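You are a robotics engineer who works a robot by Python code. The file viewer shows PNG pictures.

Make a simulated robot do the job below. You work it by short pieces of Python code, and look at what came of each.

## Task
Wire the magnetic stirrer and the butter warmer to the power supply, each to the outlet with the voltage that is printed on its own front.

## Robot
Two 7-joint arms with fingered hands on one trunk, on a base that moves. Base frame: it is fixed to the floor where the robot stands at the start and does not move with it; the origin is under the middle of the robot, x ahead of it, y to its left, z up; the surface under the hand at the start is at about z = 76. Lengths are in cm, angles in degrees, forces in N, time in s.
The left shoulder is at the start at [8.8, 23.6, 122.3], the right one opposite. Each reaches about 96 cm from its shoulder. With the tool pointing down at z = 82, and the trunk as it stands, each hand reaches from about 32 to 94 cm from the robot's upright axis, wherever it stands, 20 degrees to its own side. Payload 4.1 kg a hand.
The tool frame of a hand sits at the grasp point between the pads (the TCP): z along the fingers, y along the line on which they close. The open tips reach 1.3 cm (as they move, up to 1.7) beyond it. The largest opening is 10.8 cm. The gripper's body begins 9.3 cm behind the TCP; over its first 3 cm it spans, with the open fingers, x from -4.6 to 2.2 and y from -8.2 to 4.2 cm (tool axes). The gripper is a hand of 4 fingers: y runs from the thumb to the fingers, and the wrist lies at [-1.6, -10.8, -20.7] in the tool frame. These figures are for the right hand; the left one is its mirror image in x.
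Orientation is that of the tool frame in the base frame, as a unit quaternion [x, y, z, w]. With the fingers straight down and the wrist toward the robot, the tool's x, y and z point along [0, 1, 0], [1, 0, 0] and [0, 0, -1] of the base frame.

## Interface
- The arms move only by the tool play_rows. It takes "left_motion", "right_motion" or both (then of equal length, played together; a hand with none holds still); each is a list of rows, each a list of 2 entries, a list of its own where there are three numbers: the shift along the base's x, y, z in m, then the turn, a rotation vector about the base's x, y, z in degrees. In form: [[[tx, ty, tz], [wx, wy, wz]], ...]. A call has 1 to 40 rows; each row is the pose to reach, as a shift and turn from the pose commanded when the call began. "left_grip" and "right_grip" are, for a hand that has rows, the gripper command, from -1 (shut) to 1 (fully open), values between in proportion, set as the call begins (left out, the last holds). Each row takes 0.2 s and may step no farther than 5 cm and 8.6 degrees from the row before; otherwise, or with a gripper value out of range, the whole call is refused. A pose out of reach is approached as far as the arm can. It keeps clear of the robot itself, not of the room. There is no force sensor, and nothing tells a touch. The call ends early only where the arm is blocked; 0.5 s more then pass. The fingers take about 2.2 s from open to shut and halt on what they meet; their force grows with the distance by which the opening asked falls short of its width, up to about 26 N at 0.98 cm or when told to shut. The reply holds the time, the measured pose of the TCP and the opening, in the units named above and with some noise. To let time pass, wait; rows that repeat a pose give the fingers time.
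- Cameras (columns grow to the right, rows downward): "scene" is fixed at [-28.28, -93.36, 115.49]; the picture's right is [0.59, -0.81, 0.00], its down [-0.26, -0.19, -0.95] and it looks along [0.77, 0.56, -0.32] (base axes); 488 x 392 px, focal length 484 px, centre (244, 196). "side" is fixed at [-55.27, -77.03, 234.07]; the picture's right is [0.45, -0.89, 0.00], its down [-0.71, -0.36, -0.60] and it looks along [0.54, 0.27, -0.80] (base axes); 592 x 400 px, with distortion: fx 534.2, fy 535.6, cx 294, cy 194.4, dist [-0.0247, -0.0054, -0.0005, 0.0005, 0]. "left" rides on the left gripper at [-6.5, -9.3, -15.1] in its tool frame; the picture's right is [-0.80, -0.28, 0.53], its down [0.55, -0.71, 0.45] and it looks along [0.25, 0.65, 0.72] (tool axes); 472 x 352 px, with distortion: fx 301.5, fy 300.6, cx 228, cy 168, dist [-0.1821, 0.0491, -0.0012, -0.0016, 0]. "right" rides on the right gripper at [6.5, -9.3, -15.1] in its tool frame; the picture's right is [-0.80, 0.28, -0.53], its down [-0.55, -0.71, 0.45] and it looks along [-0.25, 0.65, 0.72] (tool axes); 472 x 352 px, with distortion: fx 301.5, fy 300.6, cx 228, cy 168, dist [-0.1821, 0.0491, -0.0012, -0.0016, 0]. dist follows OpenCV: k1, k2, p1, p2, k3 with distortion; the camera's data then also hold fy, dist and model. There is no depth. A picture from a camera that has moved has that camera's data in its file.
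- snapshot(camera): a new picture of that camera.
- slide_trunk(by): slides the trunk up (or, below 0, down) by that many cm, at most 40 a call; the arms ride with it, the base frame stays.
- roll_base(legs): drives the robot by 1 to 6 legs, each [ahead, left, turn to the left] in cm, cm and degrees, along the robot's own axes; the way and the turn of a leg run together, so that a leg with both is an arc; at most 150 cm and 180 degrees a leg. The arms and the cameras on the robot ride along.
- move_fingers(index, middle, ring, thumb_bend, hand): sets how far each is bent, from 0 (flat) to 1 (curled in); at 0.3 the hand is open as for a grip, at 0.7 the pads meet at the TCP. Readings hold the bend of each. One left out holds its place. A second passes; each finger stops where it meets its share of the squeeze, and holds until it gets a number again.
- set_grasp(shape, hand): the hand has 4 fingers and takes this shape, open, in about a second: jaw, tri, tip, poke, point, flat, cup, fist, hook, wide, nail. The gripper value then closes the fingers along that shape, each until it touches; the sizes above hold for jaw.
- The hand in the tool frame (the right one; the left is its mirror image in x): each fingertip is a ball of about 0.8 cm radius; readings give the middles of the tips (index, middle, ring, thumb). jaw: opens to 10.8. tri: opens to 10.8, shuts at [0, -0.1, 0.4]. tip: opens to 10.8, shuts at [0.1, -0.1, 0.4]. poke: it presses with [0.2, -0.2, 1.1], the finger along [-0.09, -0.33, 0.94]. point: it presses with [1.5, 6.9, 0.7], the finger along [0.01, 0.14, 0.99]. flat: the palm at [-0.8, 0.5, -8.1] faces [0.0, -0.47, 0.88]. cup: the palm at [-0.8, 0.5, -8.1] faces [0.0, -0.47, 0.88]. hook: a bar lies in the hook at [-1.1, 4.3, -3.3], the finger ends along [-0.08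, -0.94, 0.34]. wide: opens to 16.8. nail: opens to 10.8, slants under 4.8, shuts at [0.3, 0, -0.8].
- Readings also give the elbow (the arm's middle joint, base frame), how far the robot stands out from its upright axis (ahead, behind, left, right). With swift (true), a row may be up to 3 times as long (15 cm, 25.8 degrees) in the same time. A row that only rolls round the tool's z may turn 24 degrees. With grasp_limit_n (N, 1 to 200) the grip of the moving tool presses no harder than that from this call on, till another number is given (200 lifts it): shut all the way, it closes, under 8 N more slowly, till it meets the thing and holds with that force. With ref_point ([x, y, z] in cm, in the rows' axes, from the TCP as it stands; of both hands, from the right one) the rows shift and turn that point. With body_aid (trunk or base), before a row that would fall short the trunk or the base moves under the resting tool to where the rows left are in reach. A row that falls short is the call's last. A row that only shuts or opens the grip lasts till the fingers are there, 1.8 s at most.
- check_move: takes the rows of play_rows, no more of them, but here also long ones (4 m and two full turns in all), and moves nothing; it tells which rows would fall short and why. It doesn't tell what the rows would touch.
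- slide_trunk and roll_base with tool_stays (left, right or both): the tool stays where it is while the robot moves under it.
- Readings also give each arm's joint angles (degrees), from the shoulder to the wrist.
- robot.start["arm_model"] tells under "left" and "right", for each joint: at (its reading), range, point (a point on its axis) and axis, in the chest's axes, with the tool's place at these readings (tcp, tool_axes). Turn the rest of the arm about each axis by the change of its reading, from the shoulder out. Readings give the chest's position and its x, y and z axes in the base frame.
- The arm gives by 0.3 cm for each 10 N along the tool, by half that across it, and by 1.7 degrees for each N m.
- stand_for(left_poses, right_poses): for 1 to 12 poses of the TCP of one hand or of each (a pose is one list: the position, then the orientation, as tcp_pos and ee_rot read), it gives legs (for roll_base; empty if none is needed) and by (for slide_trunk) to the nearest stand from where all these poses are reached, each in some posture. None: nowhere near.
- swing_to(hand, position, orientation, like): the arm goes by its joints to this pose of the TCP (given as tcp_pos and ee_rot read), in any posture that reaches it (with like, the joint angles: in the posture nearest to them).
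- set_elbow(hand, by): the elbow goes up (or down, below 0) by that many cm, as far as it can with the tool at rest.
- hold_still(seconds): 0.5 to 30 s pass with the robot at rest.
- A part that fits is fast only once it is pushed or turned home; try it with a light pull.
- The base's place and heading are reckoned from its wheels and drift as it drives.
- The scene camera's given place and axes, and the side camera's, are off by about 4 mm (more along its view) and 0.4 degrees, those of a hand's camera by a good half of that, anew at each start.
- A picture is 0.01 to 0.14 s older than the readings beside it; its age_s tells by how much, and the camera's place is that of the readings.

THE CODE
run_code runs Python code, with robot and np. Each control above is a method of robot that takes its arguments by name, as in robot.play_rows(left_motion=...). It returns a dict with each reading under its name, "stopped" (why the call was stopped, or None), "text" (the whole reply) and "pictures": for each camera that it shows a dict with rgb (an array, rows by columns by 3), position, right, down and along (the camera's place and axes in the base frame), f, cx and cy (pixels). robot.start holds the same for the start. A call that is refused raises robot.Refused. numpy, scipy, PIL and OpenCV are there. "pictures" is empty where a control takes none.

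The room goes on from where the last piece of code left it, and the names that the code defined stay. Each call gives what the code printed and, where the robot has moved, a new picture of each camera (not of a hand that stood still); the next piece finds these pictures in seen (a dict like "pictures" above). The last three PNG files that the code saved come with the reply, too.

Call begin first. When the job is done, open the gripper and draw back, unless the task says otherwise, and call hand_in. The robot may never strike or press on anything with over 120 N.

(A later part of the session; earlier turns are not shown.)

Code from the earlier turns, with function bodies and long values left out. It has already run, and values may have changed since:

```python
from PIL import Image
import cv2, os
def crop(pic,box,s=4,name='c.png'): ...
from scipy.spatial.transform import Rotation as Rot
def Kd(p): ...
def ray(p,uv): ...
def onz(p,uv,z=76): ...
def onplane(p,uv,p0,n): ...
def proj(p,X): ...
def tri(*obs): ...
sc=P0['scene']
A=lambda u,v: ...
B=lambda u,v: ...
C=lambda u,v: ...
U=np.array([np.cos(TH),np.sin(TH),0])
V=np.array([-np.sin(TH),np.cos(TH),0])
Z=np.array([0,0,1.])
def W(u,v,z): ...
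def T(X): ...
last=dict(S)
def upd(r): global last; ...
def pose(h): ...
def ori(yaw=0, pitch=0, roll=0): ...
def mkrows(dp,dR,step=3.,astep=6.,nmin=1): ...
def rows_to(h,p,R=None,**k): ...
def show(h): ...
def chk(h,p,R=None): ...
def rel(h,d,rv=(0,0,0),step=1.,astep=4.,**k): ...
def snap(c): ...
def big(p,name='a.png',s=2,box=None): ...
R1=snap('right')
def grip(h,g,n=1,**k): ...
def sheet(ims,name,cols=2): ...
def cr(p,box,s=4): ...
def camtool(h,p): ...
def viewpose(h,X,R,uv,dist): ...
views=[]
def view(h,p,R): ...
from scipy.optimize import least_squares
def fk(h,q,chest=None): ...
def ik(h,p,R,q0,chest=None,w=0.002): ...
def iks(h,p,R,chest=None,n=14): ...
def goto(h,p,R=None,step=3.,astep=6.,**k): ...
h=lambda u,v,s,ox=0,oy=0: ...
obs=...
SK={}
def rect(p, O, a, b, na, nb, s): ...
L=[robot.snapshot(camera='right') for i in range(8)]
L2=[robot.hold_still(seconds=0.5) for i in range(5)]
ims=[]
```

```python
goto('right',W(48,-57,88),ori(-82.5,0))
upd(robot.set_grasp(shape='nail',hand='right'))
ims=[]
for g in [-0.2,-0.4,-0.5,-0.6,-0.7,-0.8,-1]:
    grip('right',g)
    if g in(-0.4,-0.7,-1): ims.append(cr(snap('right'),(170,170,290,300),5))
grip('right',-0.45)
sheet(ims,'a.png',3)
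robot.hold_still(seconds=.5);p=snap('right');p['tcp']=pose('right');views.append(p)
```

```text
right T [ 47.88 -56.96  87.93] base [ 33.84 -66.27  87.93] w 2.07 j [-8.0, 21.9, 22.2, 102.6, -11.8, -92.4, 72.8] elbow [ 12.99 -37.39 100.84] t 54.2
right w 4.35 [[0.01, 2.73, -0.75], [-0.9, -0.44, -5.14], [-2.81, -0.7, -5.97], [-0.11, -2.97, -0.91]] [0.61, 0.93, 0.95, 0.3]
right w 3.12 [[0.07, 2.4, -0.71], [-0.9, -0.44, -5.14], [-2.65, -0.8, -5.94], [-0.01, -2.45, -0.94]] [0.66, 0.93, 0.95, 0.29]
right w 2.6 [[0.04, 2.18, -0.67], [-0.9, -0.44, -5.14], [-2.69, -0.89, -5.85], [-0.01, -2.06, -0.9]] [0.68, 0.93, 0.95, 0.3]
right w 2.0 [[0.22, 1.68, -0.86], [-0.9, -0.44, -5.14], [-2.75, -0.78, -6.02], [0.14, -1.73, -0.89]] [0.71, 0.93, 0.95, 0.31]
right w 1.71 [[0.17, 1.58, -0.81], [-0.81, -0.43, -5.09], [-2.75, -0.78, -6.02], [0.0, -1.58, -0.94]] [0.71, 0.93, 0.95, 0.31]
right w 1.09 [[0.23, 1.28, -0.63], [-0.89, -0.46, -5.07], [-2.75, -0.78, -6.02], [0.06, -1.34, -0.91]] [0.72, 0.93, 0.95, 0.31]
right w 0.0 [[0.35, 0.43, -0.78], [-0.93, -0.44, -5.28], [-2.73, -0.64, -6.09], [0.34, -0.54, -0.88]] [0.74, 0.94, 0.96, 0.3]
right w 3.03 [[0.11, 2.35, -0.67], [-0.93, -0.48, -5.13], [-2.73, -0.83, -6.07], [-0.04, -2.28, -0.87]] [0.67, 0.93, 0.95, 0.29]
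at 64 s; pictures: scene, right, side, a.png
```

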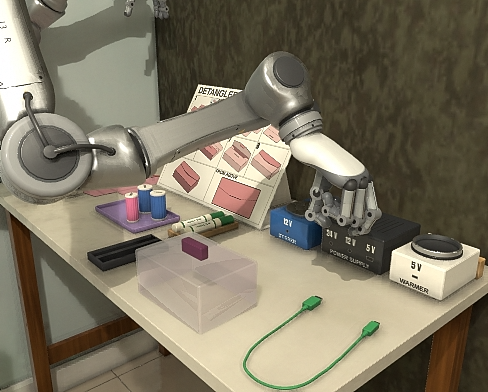

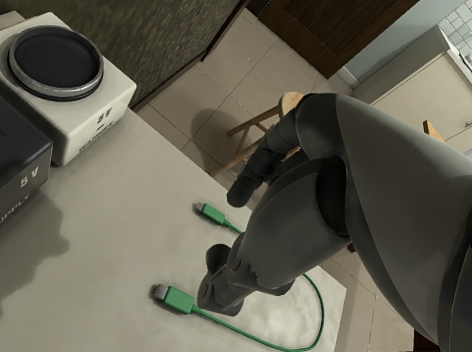

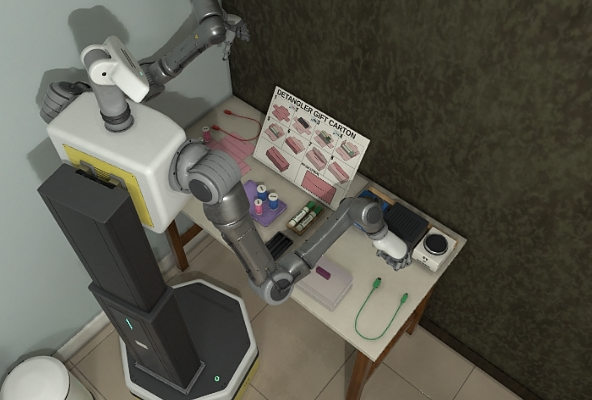

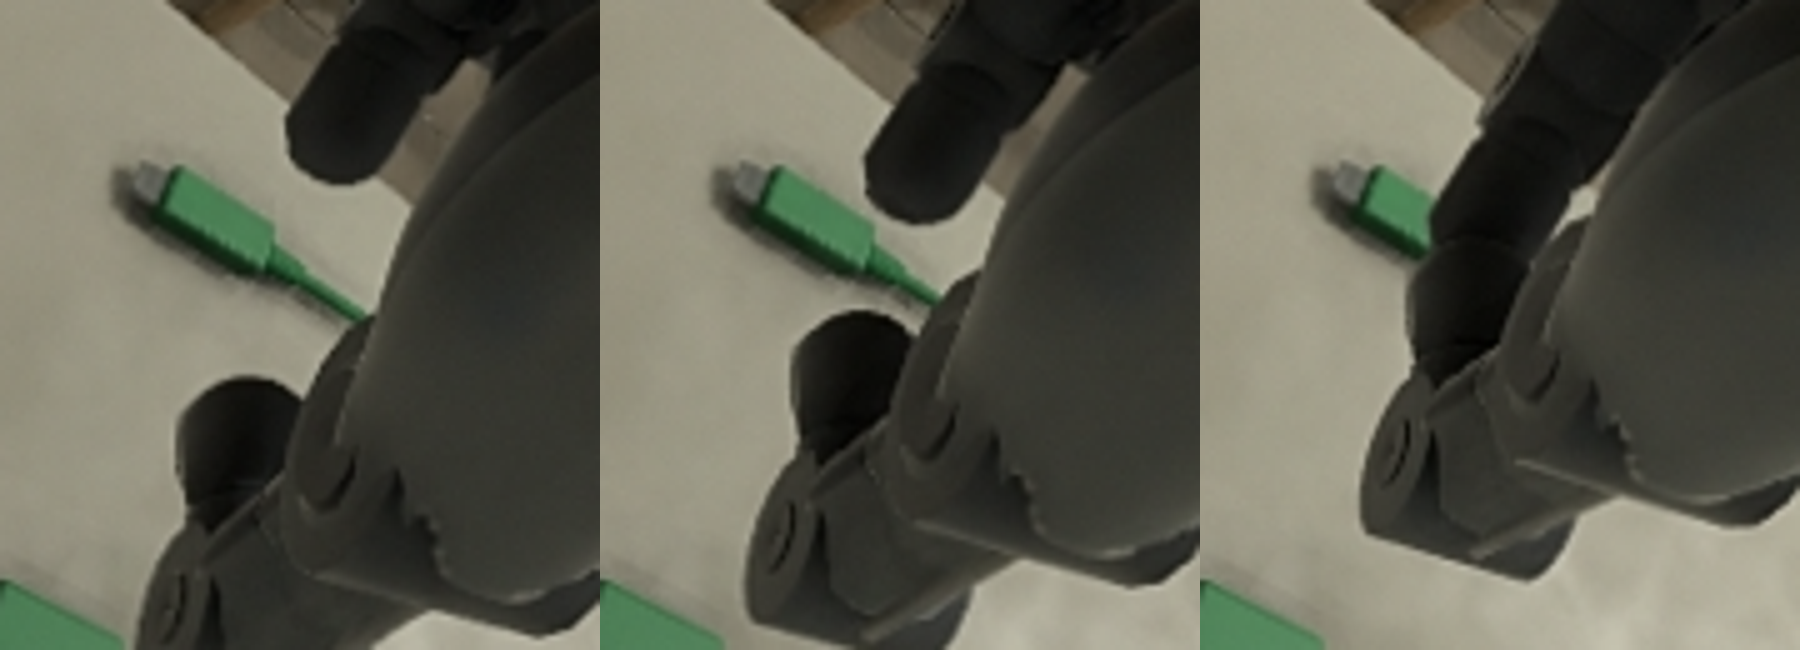

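```python
def look(h='right',wait=0.5):
    upd(robot.hold_still(seconds=wait));p=snap(h);p['tcp']=pose(h);p['tips']=np.array(last[h+'_fingertips']);p['h']=h;return p
def tips(h='right'):
    p,R=pose(h);return T(p+R.apply(np.array(last[h+'_fingertips'])))
goto('right',W(44.1,-55.4,84),ori(-82.5,0),step=2)
pa=look();views.append(pa)
goto('right',W(44.1,-55.4,78.5),ori(-82.5,0),step=1.5)
pb=look();views.append(pb);print(tips())
def grid(p,O,a,b,na,nb,s,gain=1.):
    im=np.clip(rect(p,O,a,b,na,nb,s)*float(gain),0,255).astype(np.uint8)
    for k in range(-int(na),int(na)+1):
        x=int((na+k)*s)
        if 0<=x<im.shape[1]: im[::(3 if k==0 else 10),x]=(255,0,0) if k==0 else (255,255,0)
    for k in range(-int(nb),int(nb)+1):
        y=int((nb+k)*s)
        if 0<=y<im.shape[0]: im[y,::(3 if k==0 else 10)]=(255,0,0) if k==0 else (255,255,0)
    return Image.fromarray(im)
def dirs(yaw): 
    a=np.radians(yaw);return np.cos(a)*U+np.sin(a)*V,-np.sin(a)*U+np.cos(a)*V
f,l=dirs(7.5)
sheet([grid(p,W(44.66,-55.37,76.8),-l,-f,3,3.5,80,1.3) for p in (R1,views[8],pa,pb)],'a.png',4)
sheet([cr(pb,(140,160,320,340),5),cr(snap('scene'),(260,240,380,360),7)],'b.png')
```

```text
right T [ 44.18 -55.4   84.  ] base [ 30.59 -63.92  84.  ] w 3.03 j [-12.9, 17.2, 20.8, 103.2, -15.0, -87.4, 74.8] elbow [  9.21 -34.96 100.12] t 65.0
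right T [ 44.1  -55.5   78.46] base [ 30.48 -64.    78.46] w 3.03 j [-12.7, 15.9, 19.0, 94.1, -17.4, -78.9, 79.5] elbow [  9.04 -34.24  99.83] t 66.6
[[ 44.48 -57.83  79.17]
 [ 43.09 -55.14  83.62]
 [ 41.26 -55.01  84.56]
 [ 43.75 -53.26  79.35]]
at 67 s; pictures: scene, right, side, a.png, b.png
```

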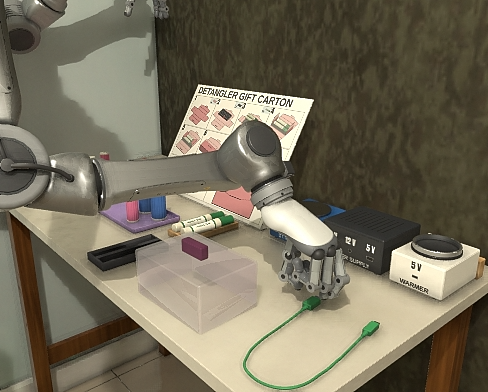

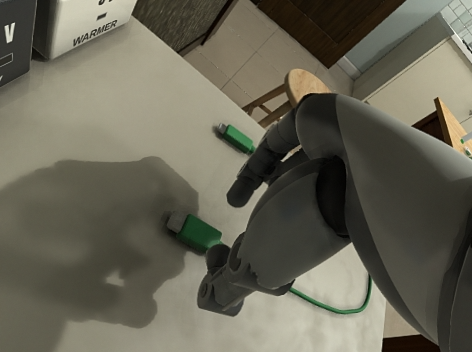

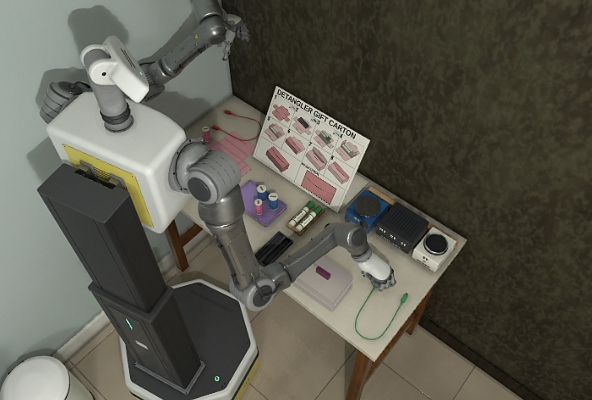

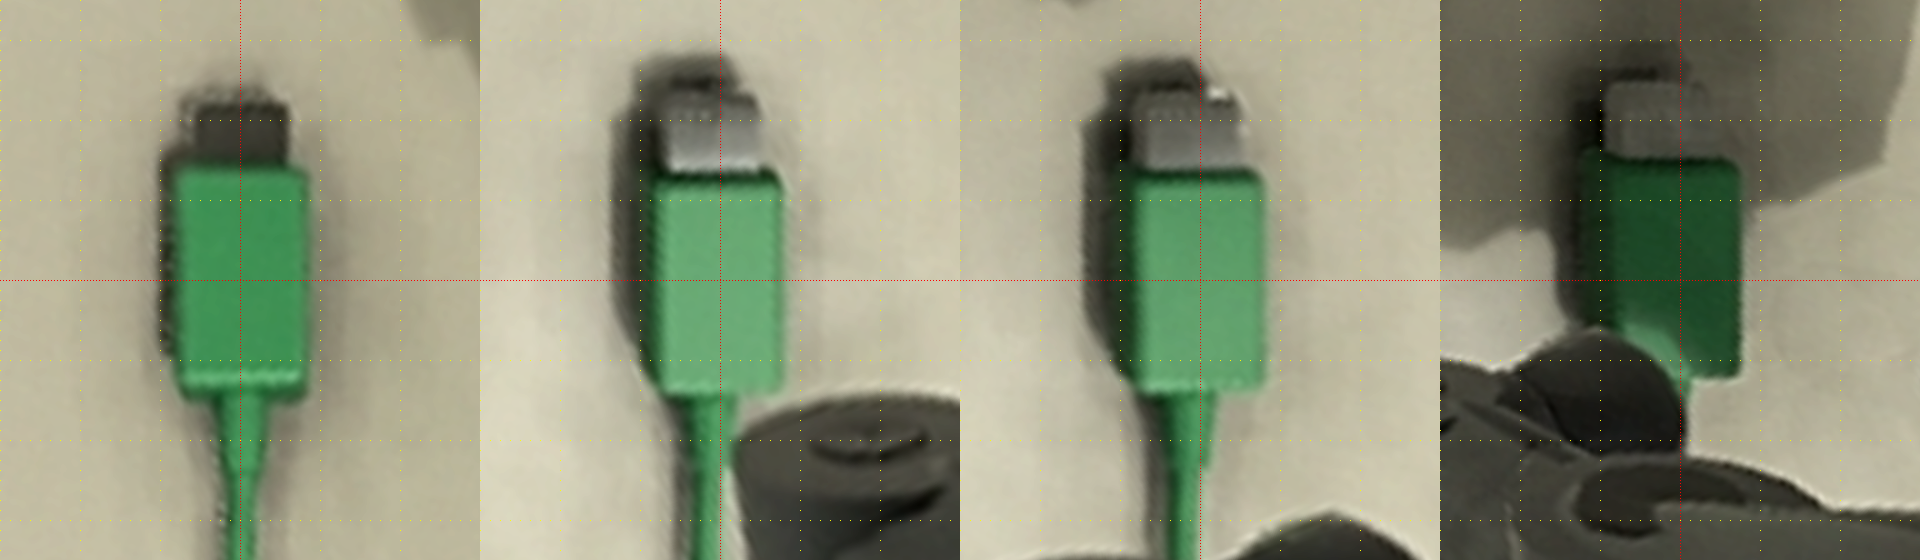

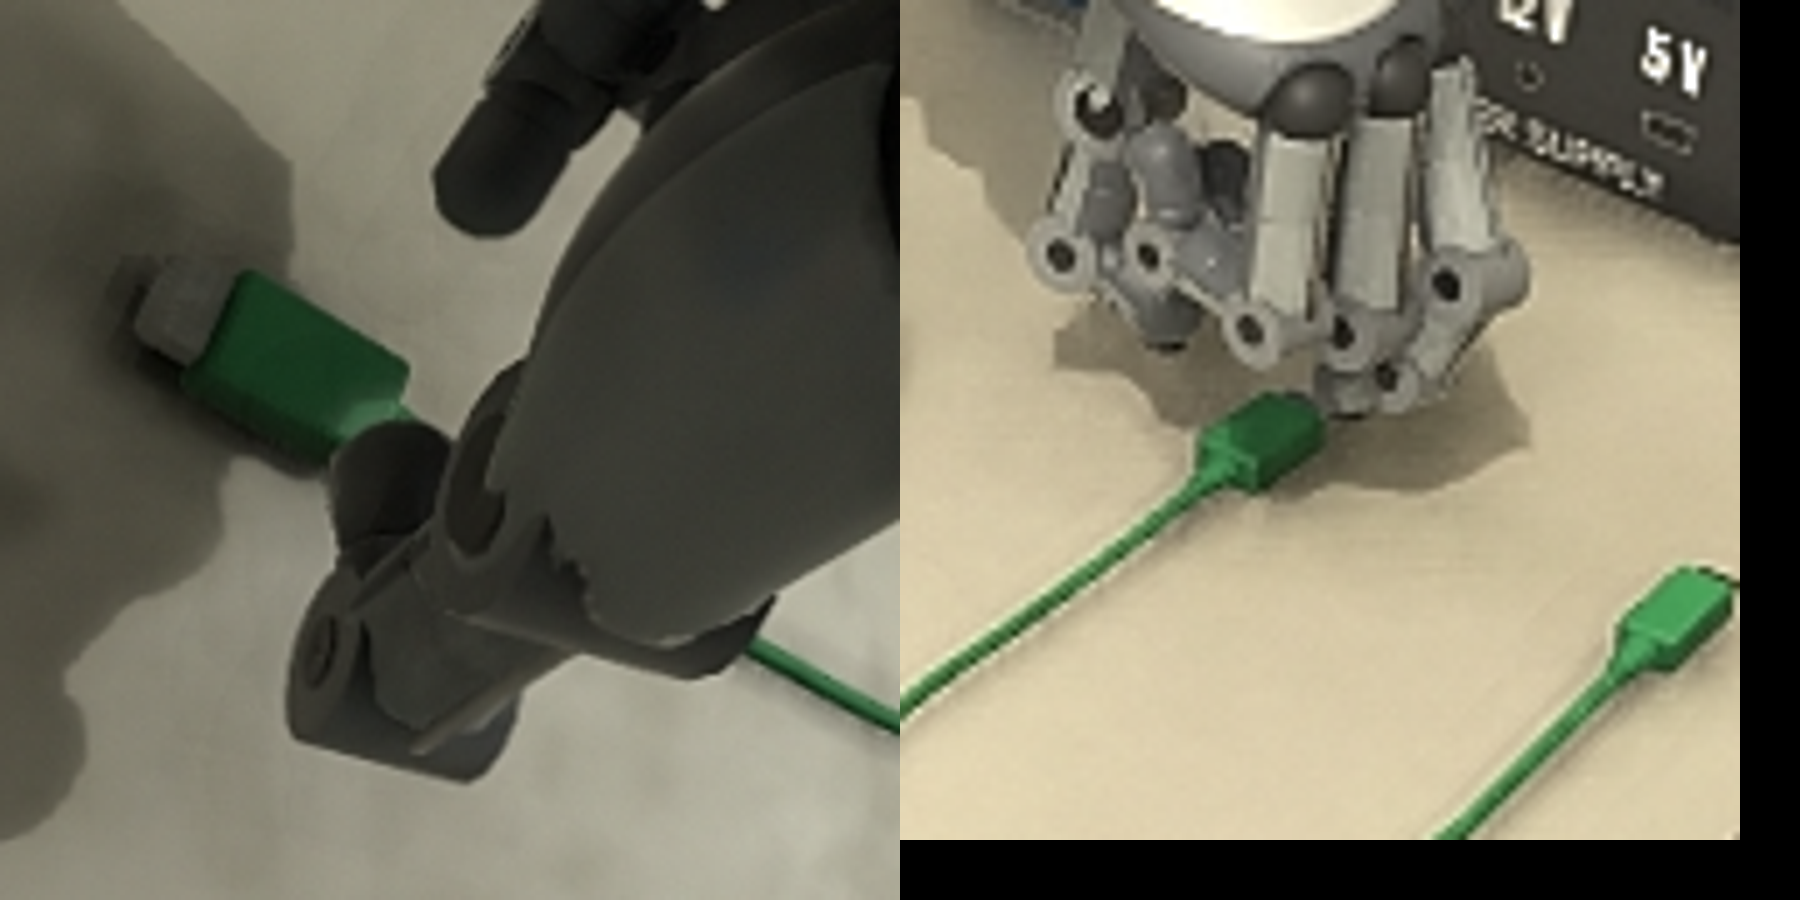

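```python
rel('right',(0.1,0.08,-1.8),step=0.6);print(tips()[[0,3]],last['right_fingertips'])
for i in range(4):
    rel('right',(0,0,-0.17));print(tips()[[0,3]].ravel(),last['right_fingertips'][0],last['right_fingertips'][3])
pb=look();sheet([cr(pb,(140,160,320,340),5),cr(snap('scene'),(260,240,380,360),7)],'b.png')
```

```text
right T [ 44.21 -55.43  76.57] base [ 30.61 -63.96  76.57] w 3.03 j [-12.3, 15.3, 18.6, 90.9, -18.3, -76.2, 80.9] elbow [  9.15 -33.67  99.76] t 68.3
[[ 44.61 -57.75  77.25]
 [ 43.89 -53.17  77.43]] [[0.11, 2.35, -0.67], [-0.93, -0.48, -5.13], [-2.73, -0.83, -6.07], [-0.04, -2.28, -0.87]]
right T [ 44.14 -55.4   76.47] base [ 30.55 -63.91  76.47] w 3.03 j [-12.3, 15.3, 18.6, 90.7, -18.3, -75.9, 80.9] elbow [  9.15 -33.67  99.76] t 68.8
[ 44.55 -57.72  77.15  43.82 -53.14  77.33] [0.11, 2.35, -0.67] [-0.04, -2.28, -0.87]
right T [ 44.09 -55.41  76.29] base [ 30.5  -63.91  76.29] w 3.03 j [-12.3, 15.3, 18.6, 90.4, -18.4, -75.7, 81.0] elbow [  9.15 -33.67  99.76] t 69.5
[ 44.5  -57.73  76.97  43.77 -53.15  77.15] [0.11, 2.35, -0.67] [-0.04, -2.28, -0.87]
right T [ 44.07 -55.42  76.19] base [ 30.47 -63.91  76.19] w 3.03 j [-12.2, 15.3, 18.6, 90.1, -18.5, -75.4, 81.2] elbow [  9.18 -33.74  99.6 ] t 69.9
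[ 44.47 -57.73  76.87  43.74 -53.16  77.05] [0.11, 2.35, -0.67] [-0.04, -2.28, -0.87]
right T [ 44.14 -55.46  76.15] base [ 30.53 -63.97  76.15] w 3.04 j [-12.2, 15.3, 18.6, 89.8, -18.6, -75.1, 81.3] elbow [  9.18 -33.74  99.6 ] t 70.5
[ 44.47 -57.67  77.04  43.81 -53.2   77.01] [0.05, 2.24, -0.88] [-0.04, -2.28, -0.87]
at 71 s; pictures: scene, right, side, b.png
```

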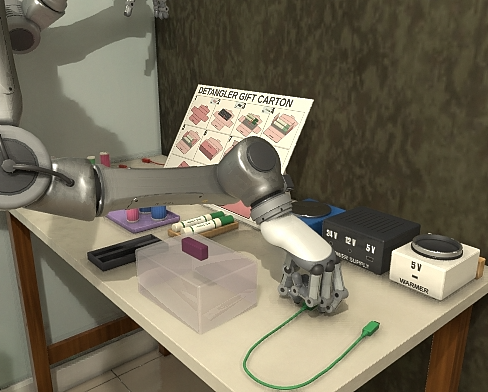

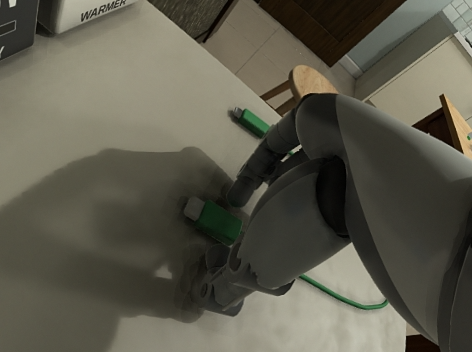

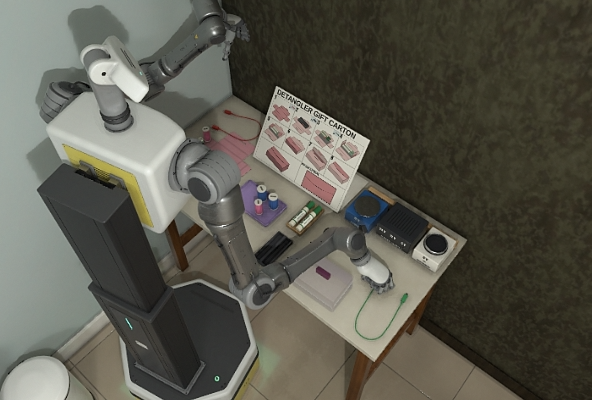

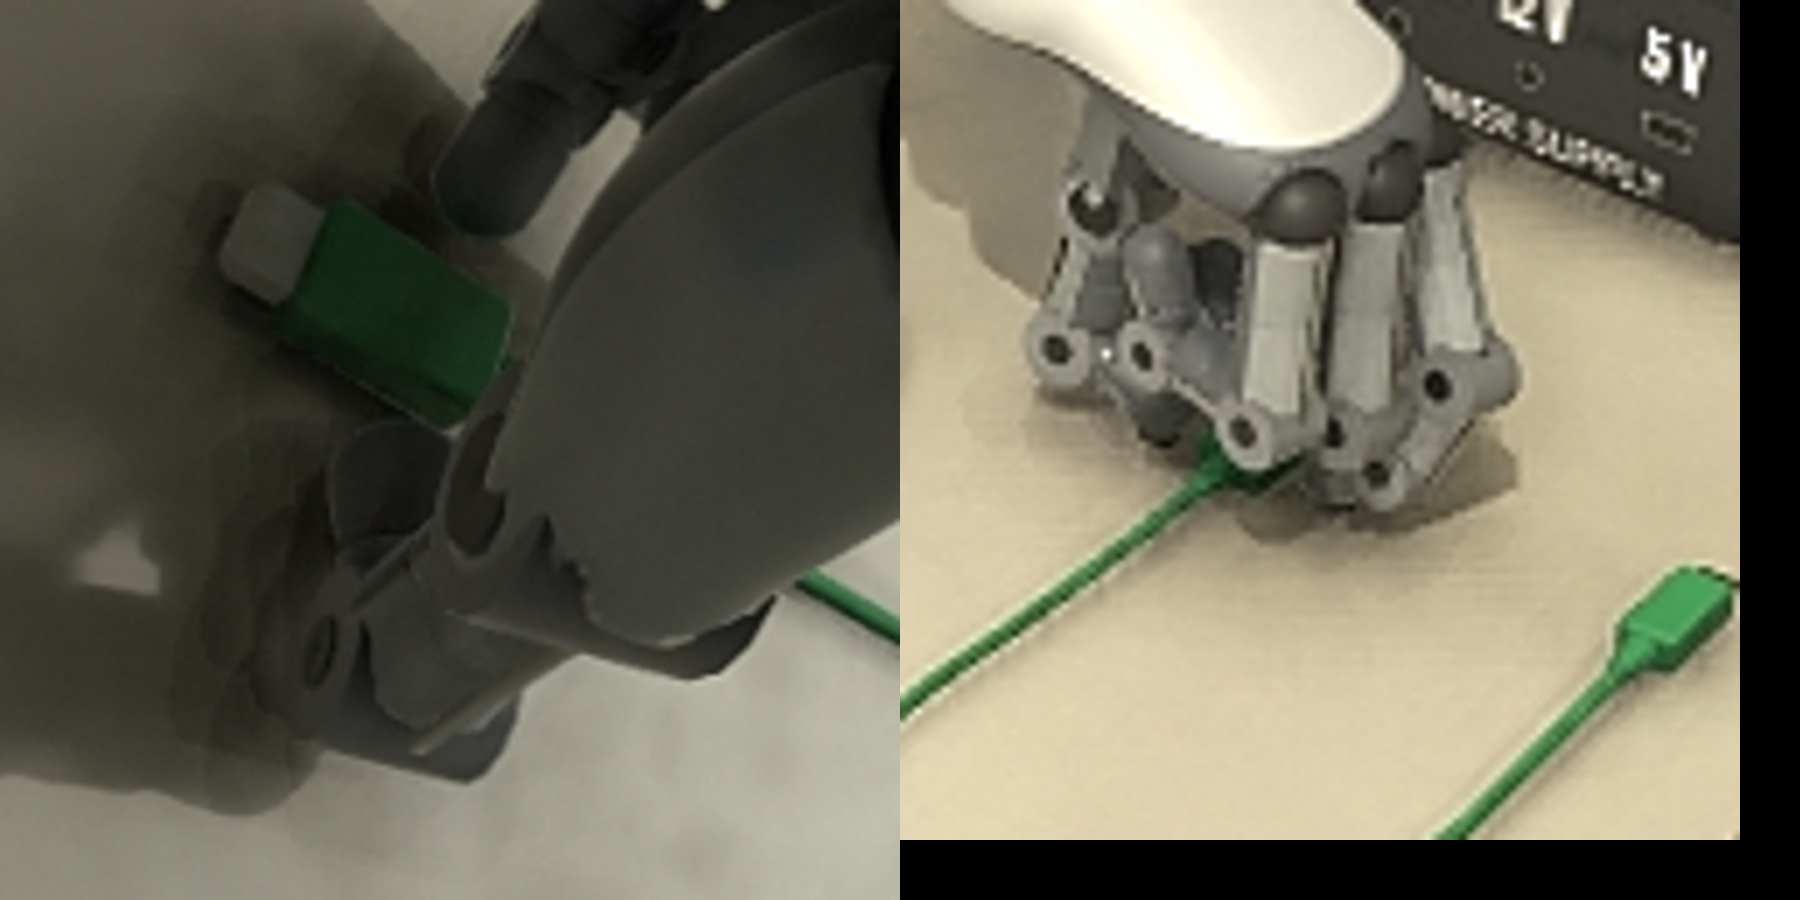

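```python
rel('right',(0,0,-0.15));print(tips()[[0,3]].ravel(),last['right_fingertips'][0],last['right_fingertips'][3])
grip('right',-1,grasp_limit_n=5)
pc=look();show('right');print(tips()[[0,3]].ravel(),last['right_width'],last['right_fingertips'])
sheet([cr(pc,(140,160,320,340),5),cr(snap('scene'),(260,240,380,360),7)],'b.png')
```

```text
right T [ 44.1  -55.45  76.15] base [ 30.5  -63.95  76.15] w 3.04 j [-12.2, 15.2, 18.6, 89.8, -18.8, -75.0, 81.4] elbow [  9.19 -33.75  99.48] t 71.5
[ 44.55 -57.64  76.97  43.77 -53.19  77.  ] [0.17, 2.24, -0.8] [-0.04, -2.28, -0.87]
right w 1.46 [[0.16, 1.64, -0.8], [-0.93, -0.48, -5.13], [-2.73, -0.83, -6.07], [0.09, -1.4, -0.96]] [0.71, 0.93, 0.95, 0.29]
right T [ 43.99 -55.4   76.08] base [ 30.4  -63.88  76.08] w 1.37 j [-12.2, 15.2, 18.6, 89.8, -18.7, -75.0, 81.4] elbow [  9.19 -33.75  99.48] t 73.1
[ 44.35 -57.01  76.89  43.9  -54.    77.03] 1.37 [[0.16, 1.64, -0.8], [-0.96, -0.4, -5.67], [-2.65, -0.71, -6.58], [0.09, -1.4, -0.96]]
at 73 s; pictures: scene, right, side, b.png
```

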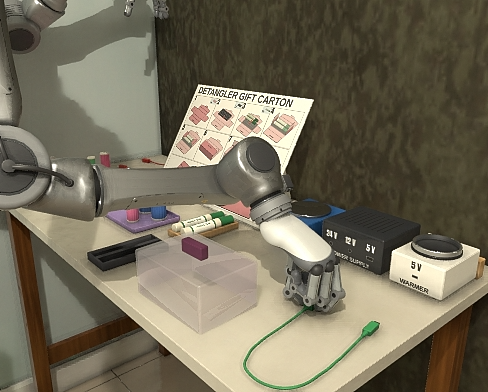

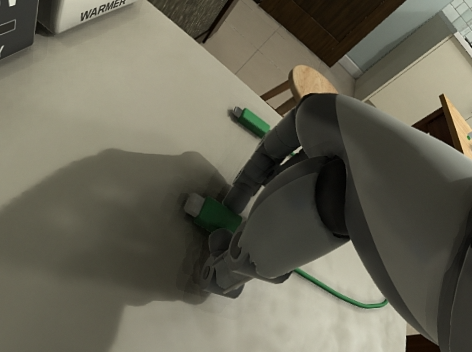

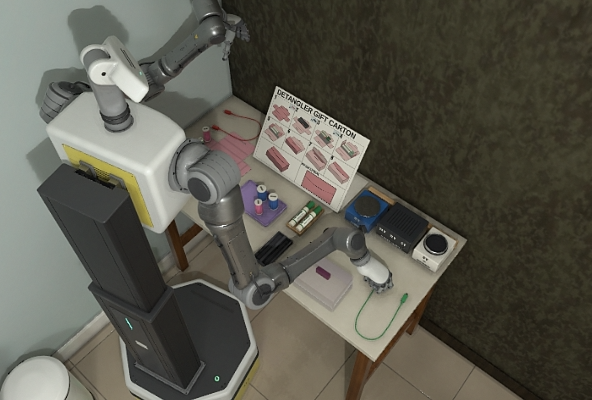

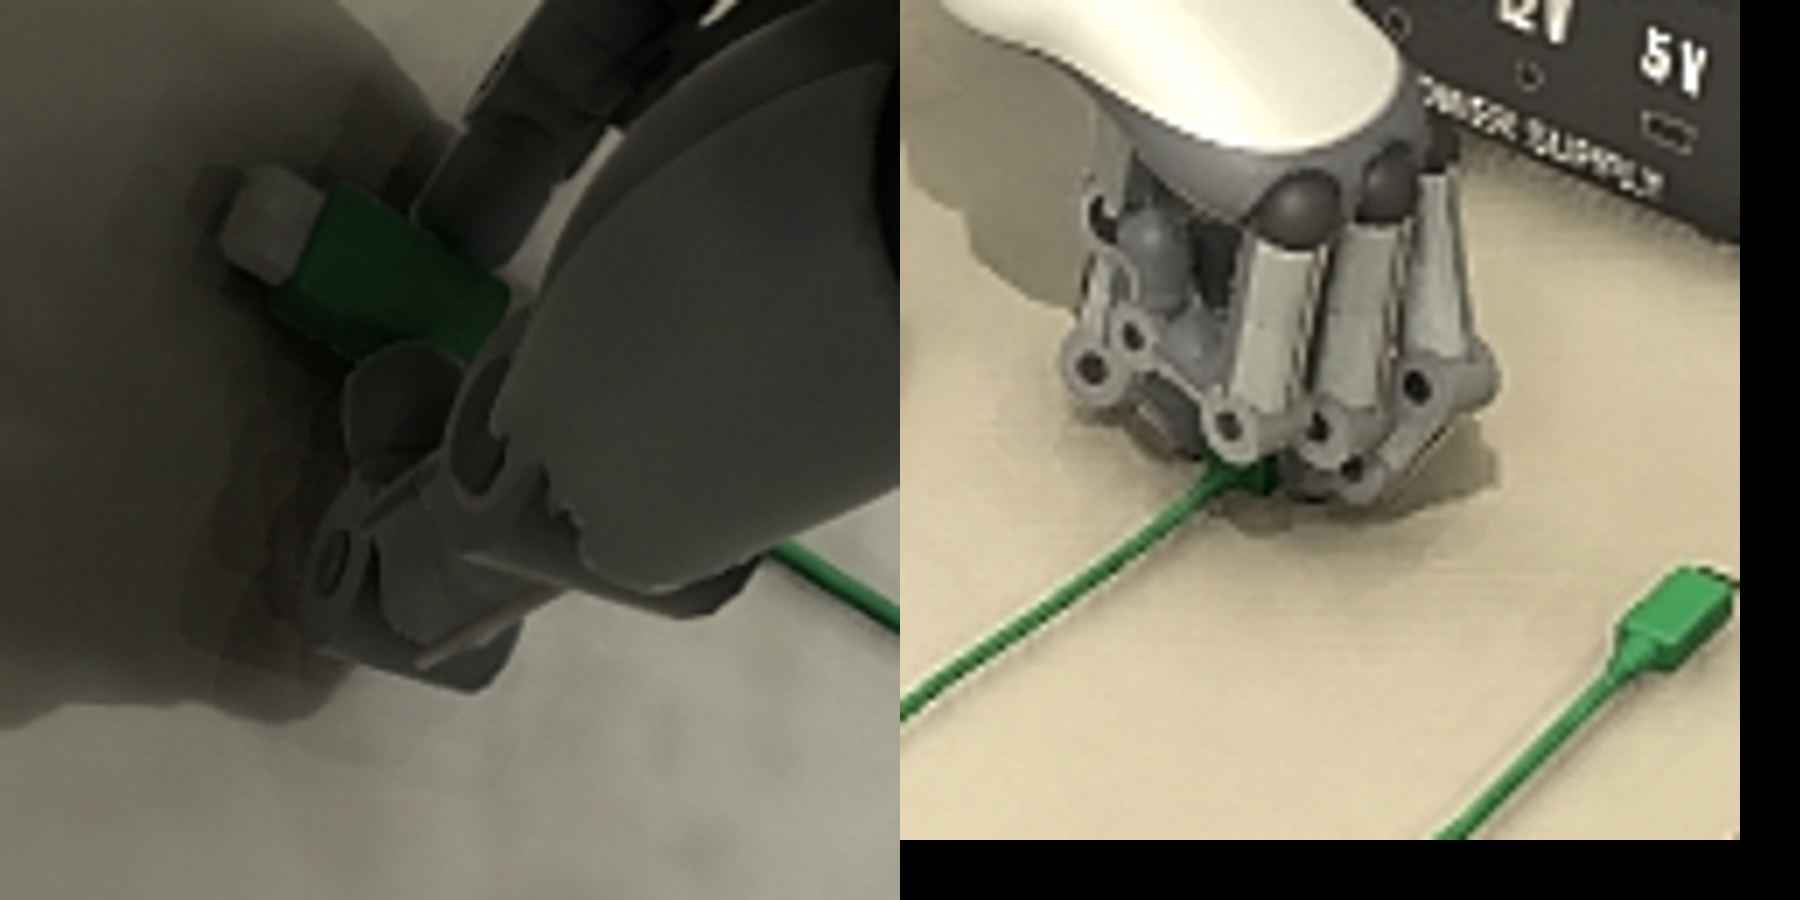

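```python
rel('right',(0,0,3.2),step=0.8)
pd=look();s1=snap('scene');print(last['right_width'],last['right_fingertips'])
grip('right',-1,n=3,grasp_limit_n=14)
pe=look();s2=snap('scene');print(last['right_width'],last['right_fingertips'])
def crg(p,box,s,g=1.):
    im=cr(p,box,s);return Image.fromarray(np.clip(np.array(im)*float(g),0,255).astype(np.uint8))
sheet([crg(p,(165,175,265,275),6,1.7) for p in (pc,pd,pe)]+[cr(s,(265,250,345,330),7) for s in (s1,s2)],'b.png',3)
```

```text
right T [ 44.13 -55.31  79.02] base [ 30.56 -63.82  79.02] w 1.26 j [-12.8, 16.0, 18.9, 95.2, -17.2, -79.9, 79.4] elbow [  8.8  -34.38  99.62] t 74.4
1.3 [[0.18, 1.47, -0.79], [-0.91, -0.36, -6.23], [-2.7, -0.44, -6.87], [0.09, -1.4, -0.96]]
right w 1.24 [[0.19, 1.39, -0.83], [-0.91, -0.29, -6.29], [-2.71, -0.4, -7.13], [0.07, -1.26, -0.92]] [0.72, 1.0, 1.0, 0.29]
1.25 [[0.19, 1.39, -0.83], [-0.91, -0.29, -6.29], [-2.71, -0.4, -7.13], [0.07, -1.26, -0.92]]
at 76 s; pictures: scene, right, side, b.png
```

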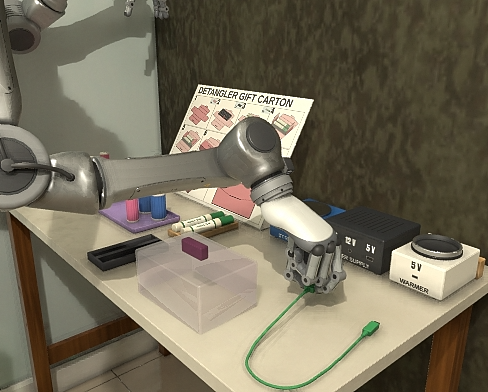

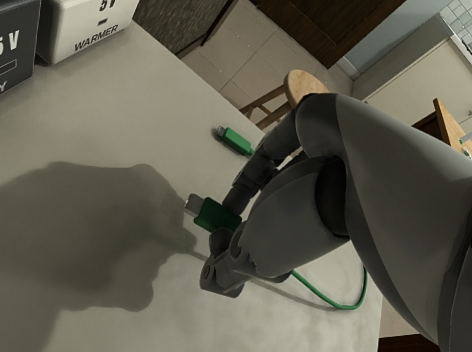

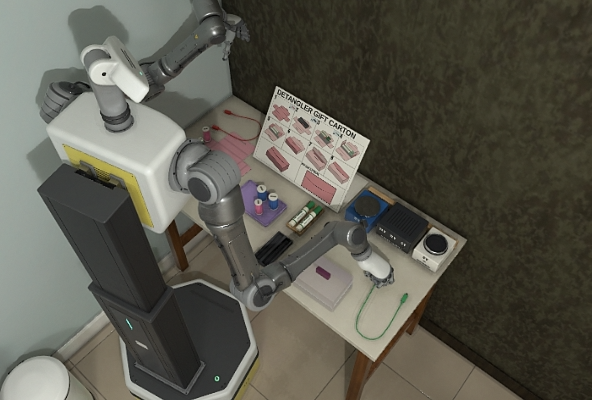

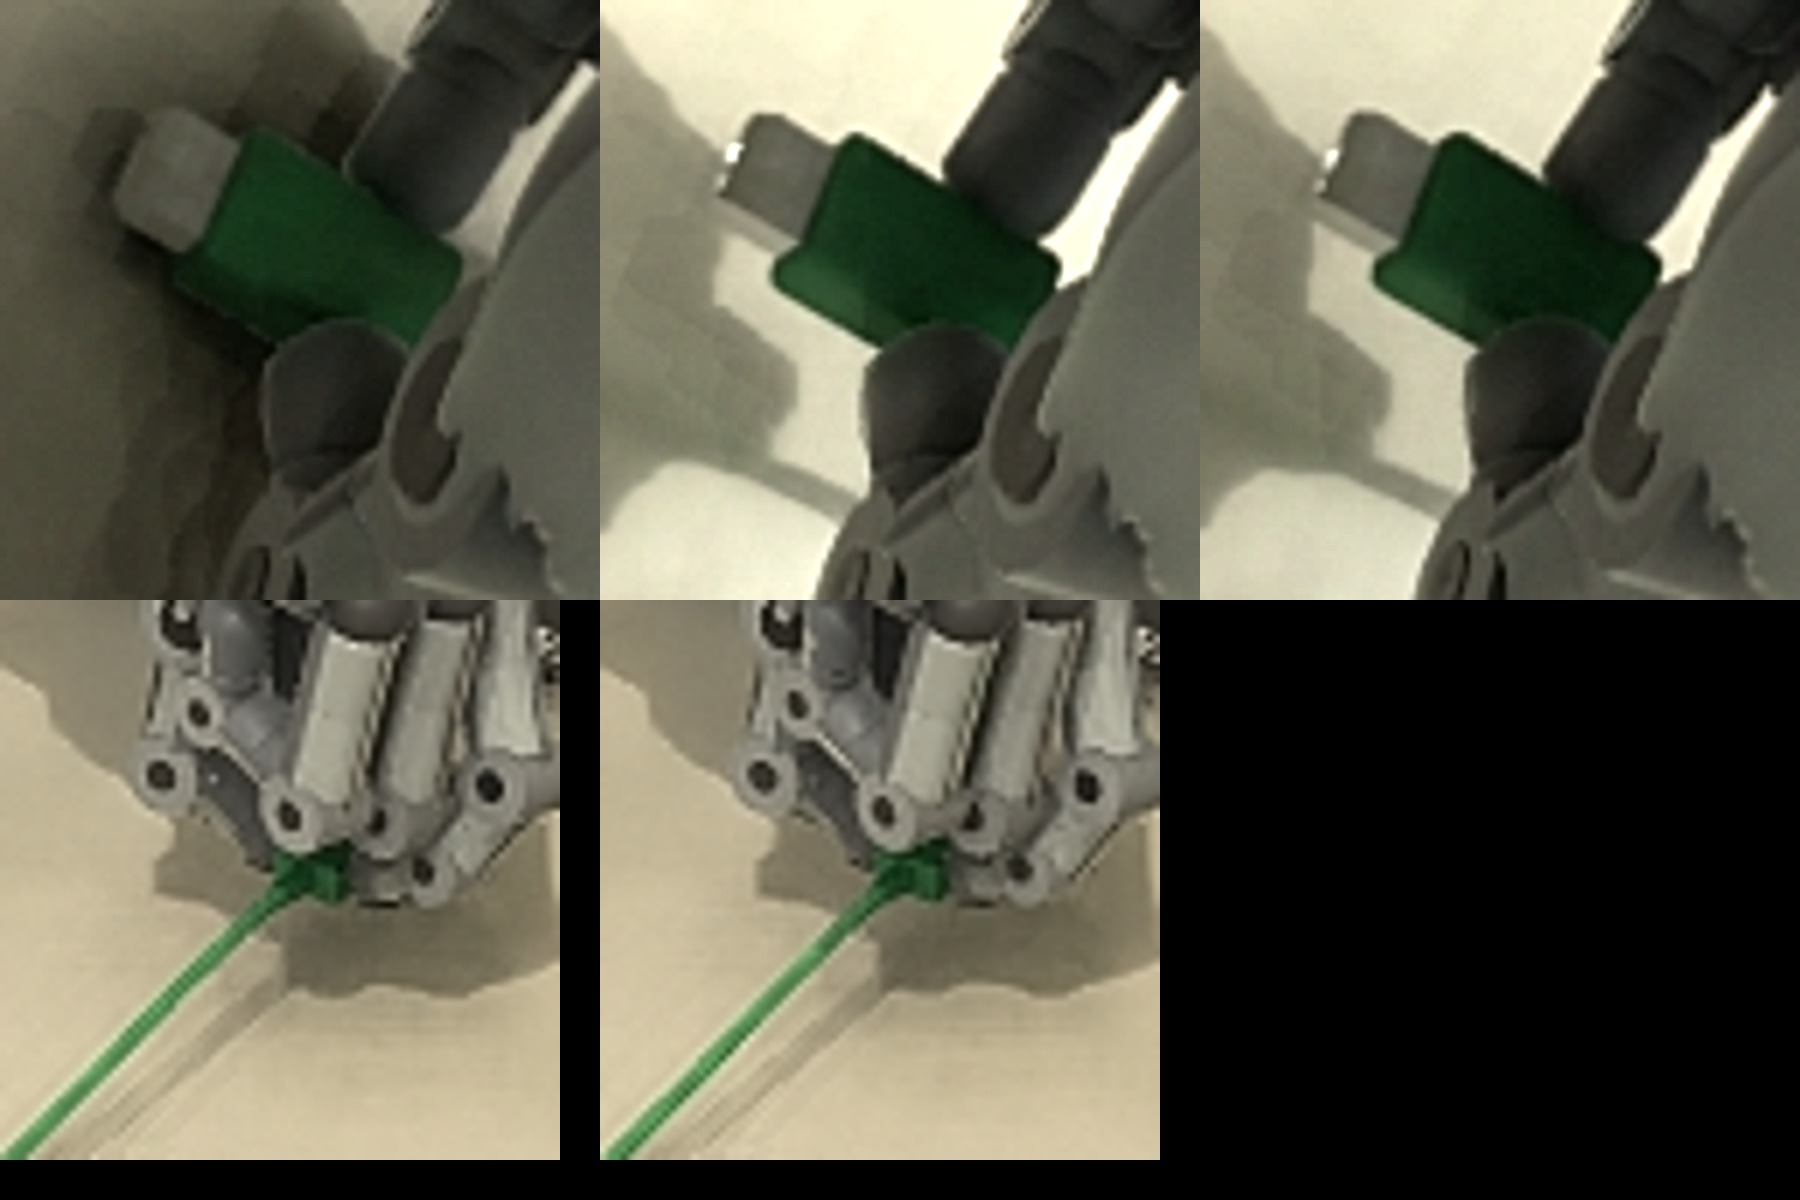

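```python
from scipy.ndimage import gaussian_filter
FACE={'PS':dict(O=SK['12'].copy()),'W':dict(O=SK['C'].copy()),'ST':dict(O=SK['st'].copy())}
# patches: (face, right offset, down offset, half w, half h)
PAT={'t24':('PS',-4.28,-1.85,1.4,.85),'t12':('PS',0,-1.85,1.4,.85),'t5':('PS',4.28,-1.85,1.1,.85),
's24':('PS',-4.28,0,.7,.7),'s12':('PS',0,0,.7,.7),'sA':('PS',4.28,0,1.05,.7),'pow':('PS',-2.6,1.6,1.7,.5),'sup':('PS',2.6,1.6,1.7,.5),
'w5':('W',0,-1.85,1.1,.85),'sC':('W',0,0,.85,.55),'war':('W',-1.4,1.7,1.3,.55),'mer':('W',1.4,1.7,1.3,.55),
'st12':('ST',0,-1.85,1.4,.85),'sst':('ST',0,0,.7,.7),'sti':('ST',-1.3,1.6,1.3,.55),'rer':('ST',1.3,1.6,1.3,.55)}
def pc3(k): f,a,b,_,_=PAT[k]; return FACE[f]['O']-V*a-Z*b
REF={'PS':views[1],'W':views[0],'ST':views[2]}
REFK={'t5':views[0],'sA':views[0],'sup':views[0]}
SP=40
def gray(im): return im.astype(np.float32).mean(2)
def match(k,p,X=None,m=0.6):
    f,a,b,w,hh=PAT[k]; X0=pc3(k); X=X0 if X is None else X
    uv=proj(p,X)[0];H,Wd=p['rgb'].shape[:2]
    c=proj(p,np.array([X+sa*w*V+sb*hh*Z for sa in(-1,1) for sb in (-1,1)]))
    if (X-p['position'])@p['along']<5 or c.min()<2 or c[:,0].max()>Wd-3 or c[:,1].max()>H-3: return None
    d=(X-p['position']);d/=np.linalg.norm(d)
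    if d@U<0.17 or d@p['along']<0.68: return None
    tp=gaussian_filter(gray(rect(REFK.get(k,REF[f]),TX.get(k,X0),-V,-Z,w,hh,SP)),1.5)
    im=gaussian_filter(gray(rect(p,X,-V,-Z,w+m,hh+m,SP)),1.5)
    r=cv2.matchTemplate(im,tp,cv2.TM_CCOEFF_NORMED);_,mx,_,(x,y)=cv2.minMaxLoc(r)
    if x in(0,r.shape[1]-1) or y in(0,r.shape[0]-1): return None
    sx=x+.5*(r[y,x-1]-r[y,x+1])/(r[y,x-1]-2*r[y,x]+r[y,x+1]);sy=y+.5*(r[y-1,x]-r[y+1,x])/(r[y-1,x]-2*r[y,x]+r[y+1,x])
    dx=(sx+tp.shape[1]/2-im.shape[1]/2)/SP+ (im.shape[1]/2/SP-(w+m))-(tp.shape[1]/2/SP-w);dy=(sy+tp.shape[0]/2-im.shape[0]/2)/SP+(im.shape[0]/2/SP-(hh+m))-(tp.shape[0]/2/SP-hh)
    return proj(p,X-V*dx-Z*dy)[0],mx,(dx,dy)
TX={}
# centre the socket templates on the sockets by their point symmetry
for k in ['s24','s12','sA','sC','sst']:
    f,a,b,w,hh=PAT[k];p=REFK.get(k,REF[f]);X=pc3(k)
    for it in range(3):
        im=gaussian_filter(gray(rect(p,X,-V,-Z,w+.25,hh+.25,SP)),1.);tp=gaussian_filter(gray(rect(p,X,-V,-Z,w,hh,SP)),1.)[::-1,::-1].copy()
        r=cv2.matchTemplate(im,tp,cv2.TM_CCOEFF_NORMED);_,mx,_,(x,y)=cv2.minMaxLoc(r)
        x=min(max(x,1),r.shape[1]-2);y=min(max(y,1),r.shape[0]-2)
        sx=x+.5*(r[y,x-1]-r[y,x+1])/(r[y,x-1]-2*r[y,x]+r[y,x+1]);sy=y+.5*(r[y-1,x]-r[y+1,x])/(r[y-1,x]-2*r[y,x]+r[y+1,x])
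        X=X-V*(sx-(r.shape[1]-1)/2)/SP/2-Z*(sy-(r.shape[0]-1)/2)/SP/2
    TX[k]=X;print(k,T(X),mx)
allv=[R1]+views
OB=[]
for i,p in enumerate(allv):
    s=''
    for k in PAT:
        m=match(k,p)
        if m and m[1]>0.75: OB.append((i,k,m[0]));s+=' %s(%.2f,%.2f|%.2f)'%(k,*m[2],m[1])
    print(i,s)
```

```text
s24 [ 60.55 -46.03  78.81] 0.9055298566818237
s12 [ 60.55 -50.29  78.81] 0.7217647433280945
sA [ 60.55 -54.58  78.76] 0.9344241619110107
sC [ 60.42 -63.24  78.81] 0.9856524467468262
sst [ 58.65 -36.87  78.73] 0.9312013387680054
0  t24(0.10,0.11|0.97) t12(0.10,0.13|0.98) t5(0.08,0.12|0.98) s24(0.03,0.02|0.86) s12(0.03,0.07|0.77) sA(0.04,0.11|0.86) pow(0.09,0.14|0.95) sup(0.07,0.12|0.94) w5(0.11,0.12|0.97) sC(0.02,0.07|0.99) mer(0.11,0.13|0.85) sst(-0.01,0.05|0.94) rer(-0.14,0.10|0.89)
1  t12(0.04,0.02|0.98) t5(0.00,0.00|1.00) s12(-0.03,-0.05|0.86) sA(-0.04,-0.03|1.00) sup(0.00,0.00|1.00) w5(0.00,-0.00|1.00) sC(-0.09,-0.05|1.00) war(-0.00,0.00|1.00) mer(0.00,0.00|1.00)
2  t24(0.00,-0.00|1.00) t12(-0.00,-0.00|1.00) t5(-0.04,-0.03|0.95) s24(-0.03,-0.09|0.99) s12(-0.05,-0.08|1.00) sA(-0.06,-0.07|0.96) pow(0.00,0.00|1.00) sup(-0.03,-0.04|0.96) sst(-0.04,-0.08|0.96) rer(-0.18,-0.02|0.96)
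3  t24(0.15,0.02|0.98) t12(0.16,0.03|0.92) s24(0.14,-0.06|0.91) s12(0.12,-0.04|0.87) pow(0.16,0.02|0.96) w5(0.05,-0.01|0.96) sC(0.01,-0.06|0.99) mer(0.06,-0.02|0.81) st12(-0.00,-0.00|1.00) sst(0.16,-0.04|1.00) sti(-0.00,0.00|1.00) rer(0.00,0.00|1.00)
4  t24(-0.23,-0.02|0.97) t12(-0.24,-0.03|0.96) s24(-0.25,-0.10|0.89) s12(-0.28,-0.11|0.81) pow(-0.24,-0.05|0.92) sup(-0.28,-0.09|0.92) st12(-0.36,-0.01|0.99) sst(-0.21,-0.06|0.97) sti(-0.36,-0.02|0.95) rer(-0.36,-0.02|0.94)
5  t24(0.09,0.18|0.95) t12(0.11,0.19|0.97) t5(0.10,0.16|0.98) s24(0.07,0.13|0.88) s12(0.08,0.13|0.83) sA(0.11,0.14|0.86) pow(0.10,0.20|0.85) sup(0.10,0.16|0.91) st12(-0.11,0.19|0.97) sst(0.04,0.16|0.96) rer(-0.10,0.21|0.94)
6  t24(0.09,0.12|0.98) t12(0.12,0.14|0.97) t5(0.11,0.11|0.97) s24(0.06,0.05|0.94) s12(0.07,0.07|0.89) sA(0.11,0.08|0.89) pow(0.10,0.13|0.93) sup(0.11,0.10|0.95)
7  w5(0.14,0.04|0.98) sC(0.07,-0.00|0.99) war(0.14,0.03|0.94) mer(0.15,0.03|0.94)
8  t12(0.07,0.03|0.98) t5(0.06,0.01|0.98) s12(0.02,-0.01|0.87) sA(0.05,0.00|0.91) sup(0.05,-0.01|0.95) w5(-0.03,-0.08|0.96) sC(-0.09,-0.12|0.99) war(-0.06,-0.12|0.86) mer(-0.01,-0.07|0.81)
9  w5(0.41,0.57|0.89)
10  w5(0.16,0.17|0.96) sC(0.11,0.17|0.99) war(0.12,0.18|0.83) mer(0.19,0.19|0.80)
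11  sC(0.05,0.21|1.00) war(0.07,0.23|0.93) mer(0.09,0.24|0.90)
at 76 s; pictures: none, as the robot has not moved
```

```python
def adj(p,he,dv=np.zeros(6)):
    # he: correction in camera axes (shift cm, rotvec deg); dv: in base axes
    M=np.array([p['right'],p['down'],p['along']]).T
    u_,_,vt=np.linalg.svd(M);M=u_@vt
    q=dict(p);q['position']=p['position']+M@he[:3]+dv[:3]
    M=Rot.from_rotvec(dv[3:],degrees=True).as_matrix()@M@Rot.from_rotvec(he[3:],degrees=True).as_matrix()
    q['right'],q['down'],q['along']=M.T;return q
OBS=[]
for k in PAT:
    m=match(k,sc,m=1.0)
    if m and m[1]>0.7: OBS.append((k,m[0]));print(k,np.round(m[2],2),round(m[1],2),end='; ')
keys=list(PAT);faces=['PS','W','ST'];nv=len(allv)
def unpack(x):
    he=x[:6];se=x[6:12];fc=x[12:18].reshape(3,2);pt=x[18:18+2*len(keys)].reshape(-1,2);dv=x[18+2*len(keys):].reshape(-1,6)
    X={}
    for j,k in enumerate(keys):
        i=faces.index(PAT[k][0]);o=T(FACE[PAT[k][0]]['O']);v=T(pc3(k))[1]+pt[j,0]
        X[k]=W(o[0]+fc[i,0]-np.tan(np.radians(fc[i,1]))*(v-o[1]),v,pc3(k)[2]+pt[j,1])
    return he,se,fc,X,dv
def res(x,st=0.06,sr=0.08):
    he,se,fc,X,dv=unpack(x);cs=[adj(p,he,dv[i]) for i,p in enumerate(allv)];r=[]
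    for i in range(nv):
        o=[(k,uv) for j,k,uv in OB if j==i and i!=9]
        if o: r.append(((proj(cs[i],np.array([X[k] for k,_ in o]))-np.array([uv for _,uv in o]))/0.2).ravel())
    r.append(((proj(adj(sc,se),np.array([X[k] for k,_ in OBS]))-np.array([uv for _,uv in OBS]))/0.2).ravel())
    r+= [he[:3]/0.2,he[3:]/0.2,se[:3]/0.4,se[3:]/0.3,(dv[:,:3]/st).ravel(),(dv[:,3:]/sr).ravel(),fc[:,1]/5]
    return np.concatenate(r)
sol=least_squares(res,np.zeros(18+2*len(keys)+6*nv),loss='soft_l1',f_scale=2)
HE,SE,FC,XP,DV=unpack(sol.x)
cov=np.linalg.inv(sol.jac.T@sol.jac);sg=np.sqrt(np.diag(cov))
print('\nHE',HE,sg[:6]);print('SE',SE,sg[6:12]);print('faces',FC,sg[12:18]);print(DV);print('rms',np.sqrt(np.mean(sol.fun**2)))
for k in ['s24','s12','sA','sC','sst']: print(k,T(XP[k]))
```

```text
w5 [-0.97  0.65] 0.96; mer [-0.97  0.7 ] 0.84; 
HE [-0.01 -0.05 -0.18 -0.04  0.09 -0.01] [0.08 0.08 0.08 0.11 0.12 0.11]
SE [ 0.39 -0.14 -0.15  0.07  0.36 -0.1 ] [0.36 0.3  0.38 0.22 0.25 0.27]
faces [[-0.06 -0.26]
 [ 0.01 -0.42]
 [-0.11  1.2 ]] [0.07 0.25 0.07 0.47 0.1  1.77]
[[ 0.02  0.03  0.   -0.02 -0.01  0.08]
 [-0.03 -0.04 -0.   -0.03  0.01 -0.01]
 [-0.02 -0.02 -0.03  0.    0.02 -0.03]
 [ 0.01  0.12 -0.01  0.05  0.    0.07]
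 [-0.06 -0.14 -0.01 -0.02  0.04 -0.14]
 [ 0.05  0.02  0.05  0.01 -0.06  0.01]
 [ 0.04  0.02  0.01  0.01 -0.03  0.03]
 [ 0.01  0.04 -0.01  0.03 -0.    0.02]
 [-0.02 -0.01 -0.05  0.02  0.02 -0.02]
 [-0.   -0.   -0.   -0.    0.    0.  ]
 [ 0.01  0.   -0.    0.01 -0.01  0.01]
 [-0.01 -0.03  0.05 -0.05  0.01 -0.01]]
rms 0.4034633195062118
s24 [ 60.51 -46.03  78.8 ]
s12 [ 60.49 -50.31  78.81]
sA [ 60.47 -54.6   78.81]
sC [ 60.44 -63.3   78.78]
sst [ 58.53 -36.67  78.82]
at 76 s; pictures: none, as the robot has not moved
```

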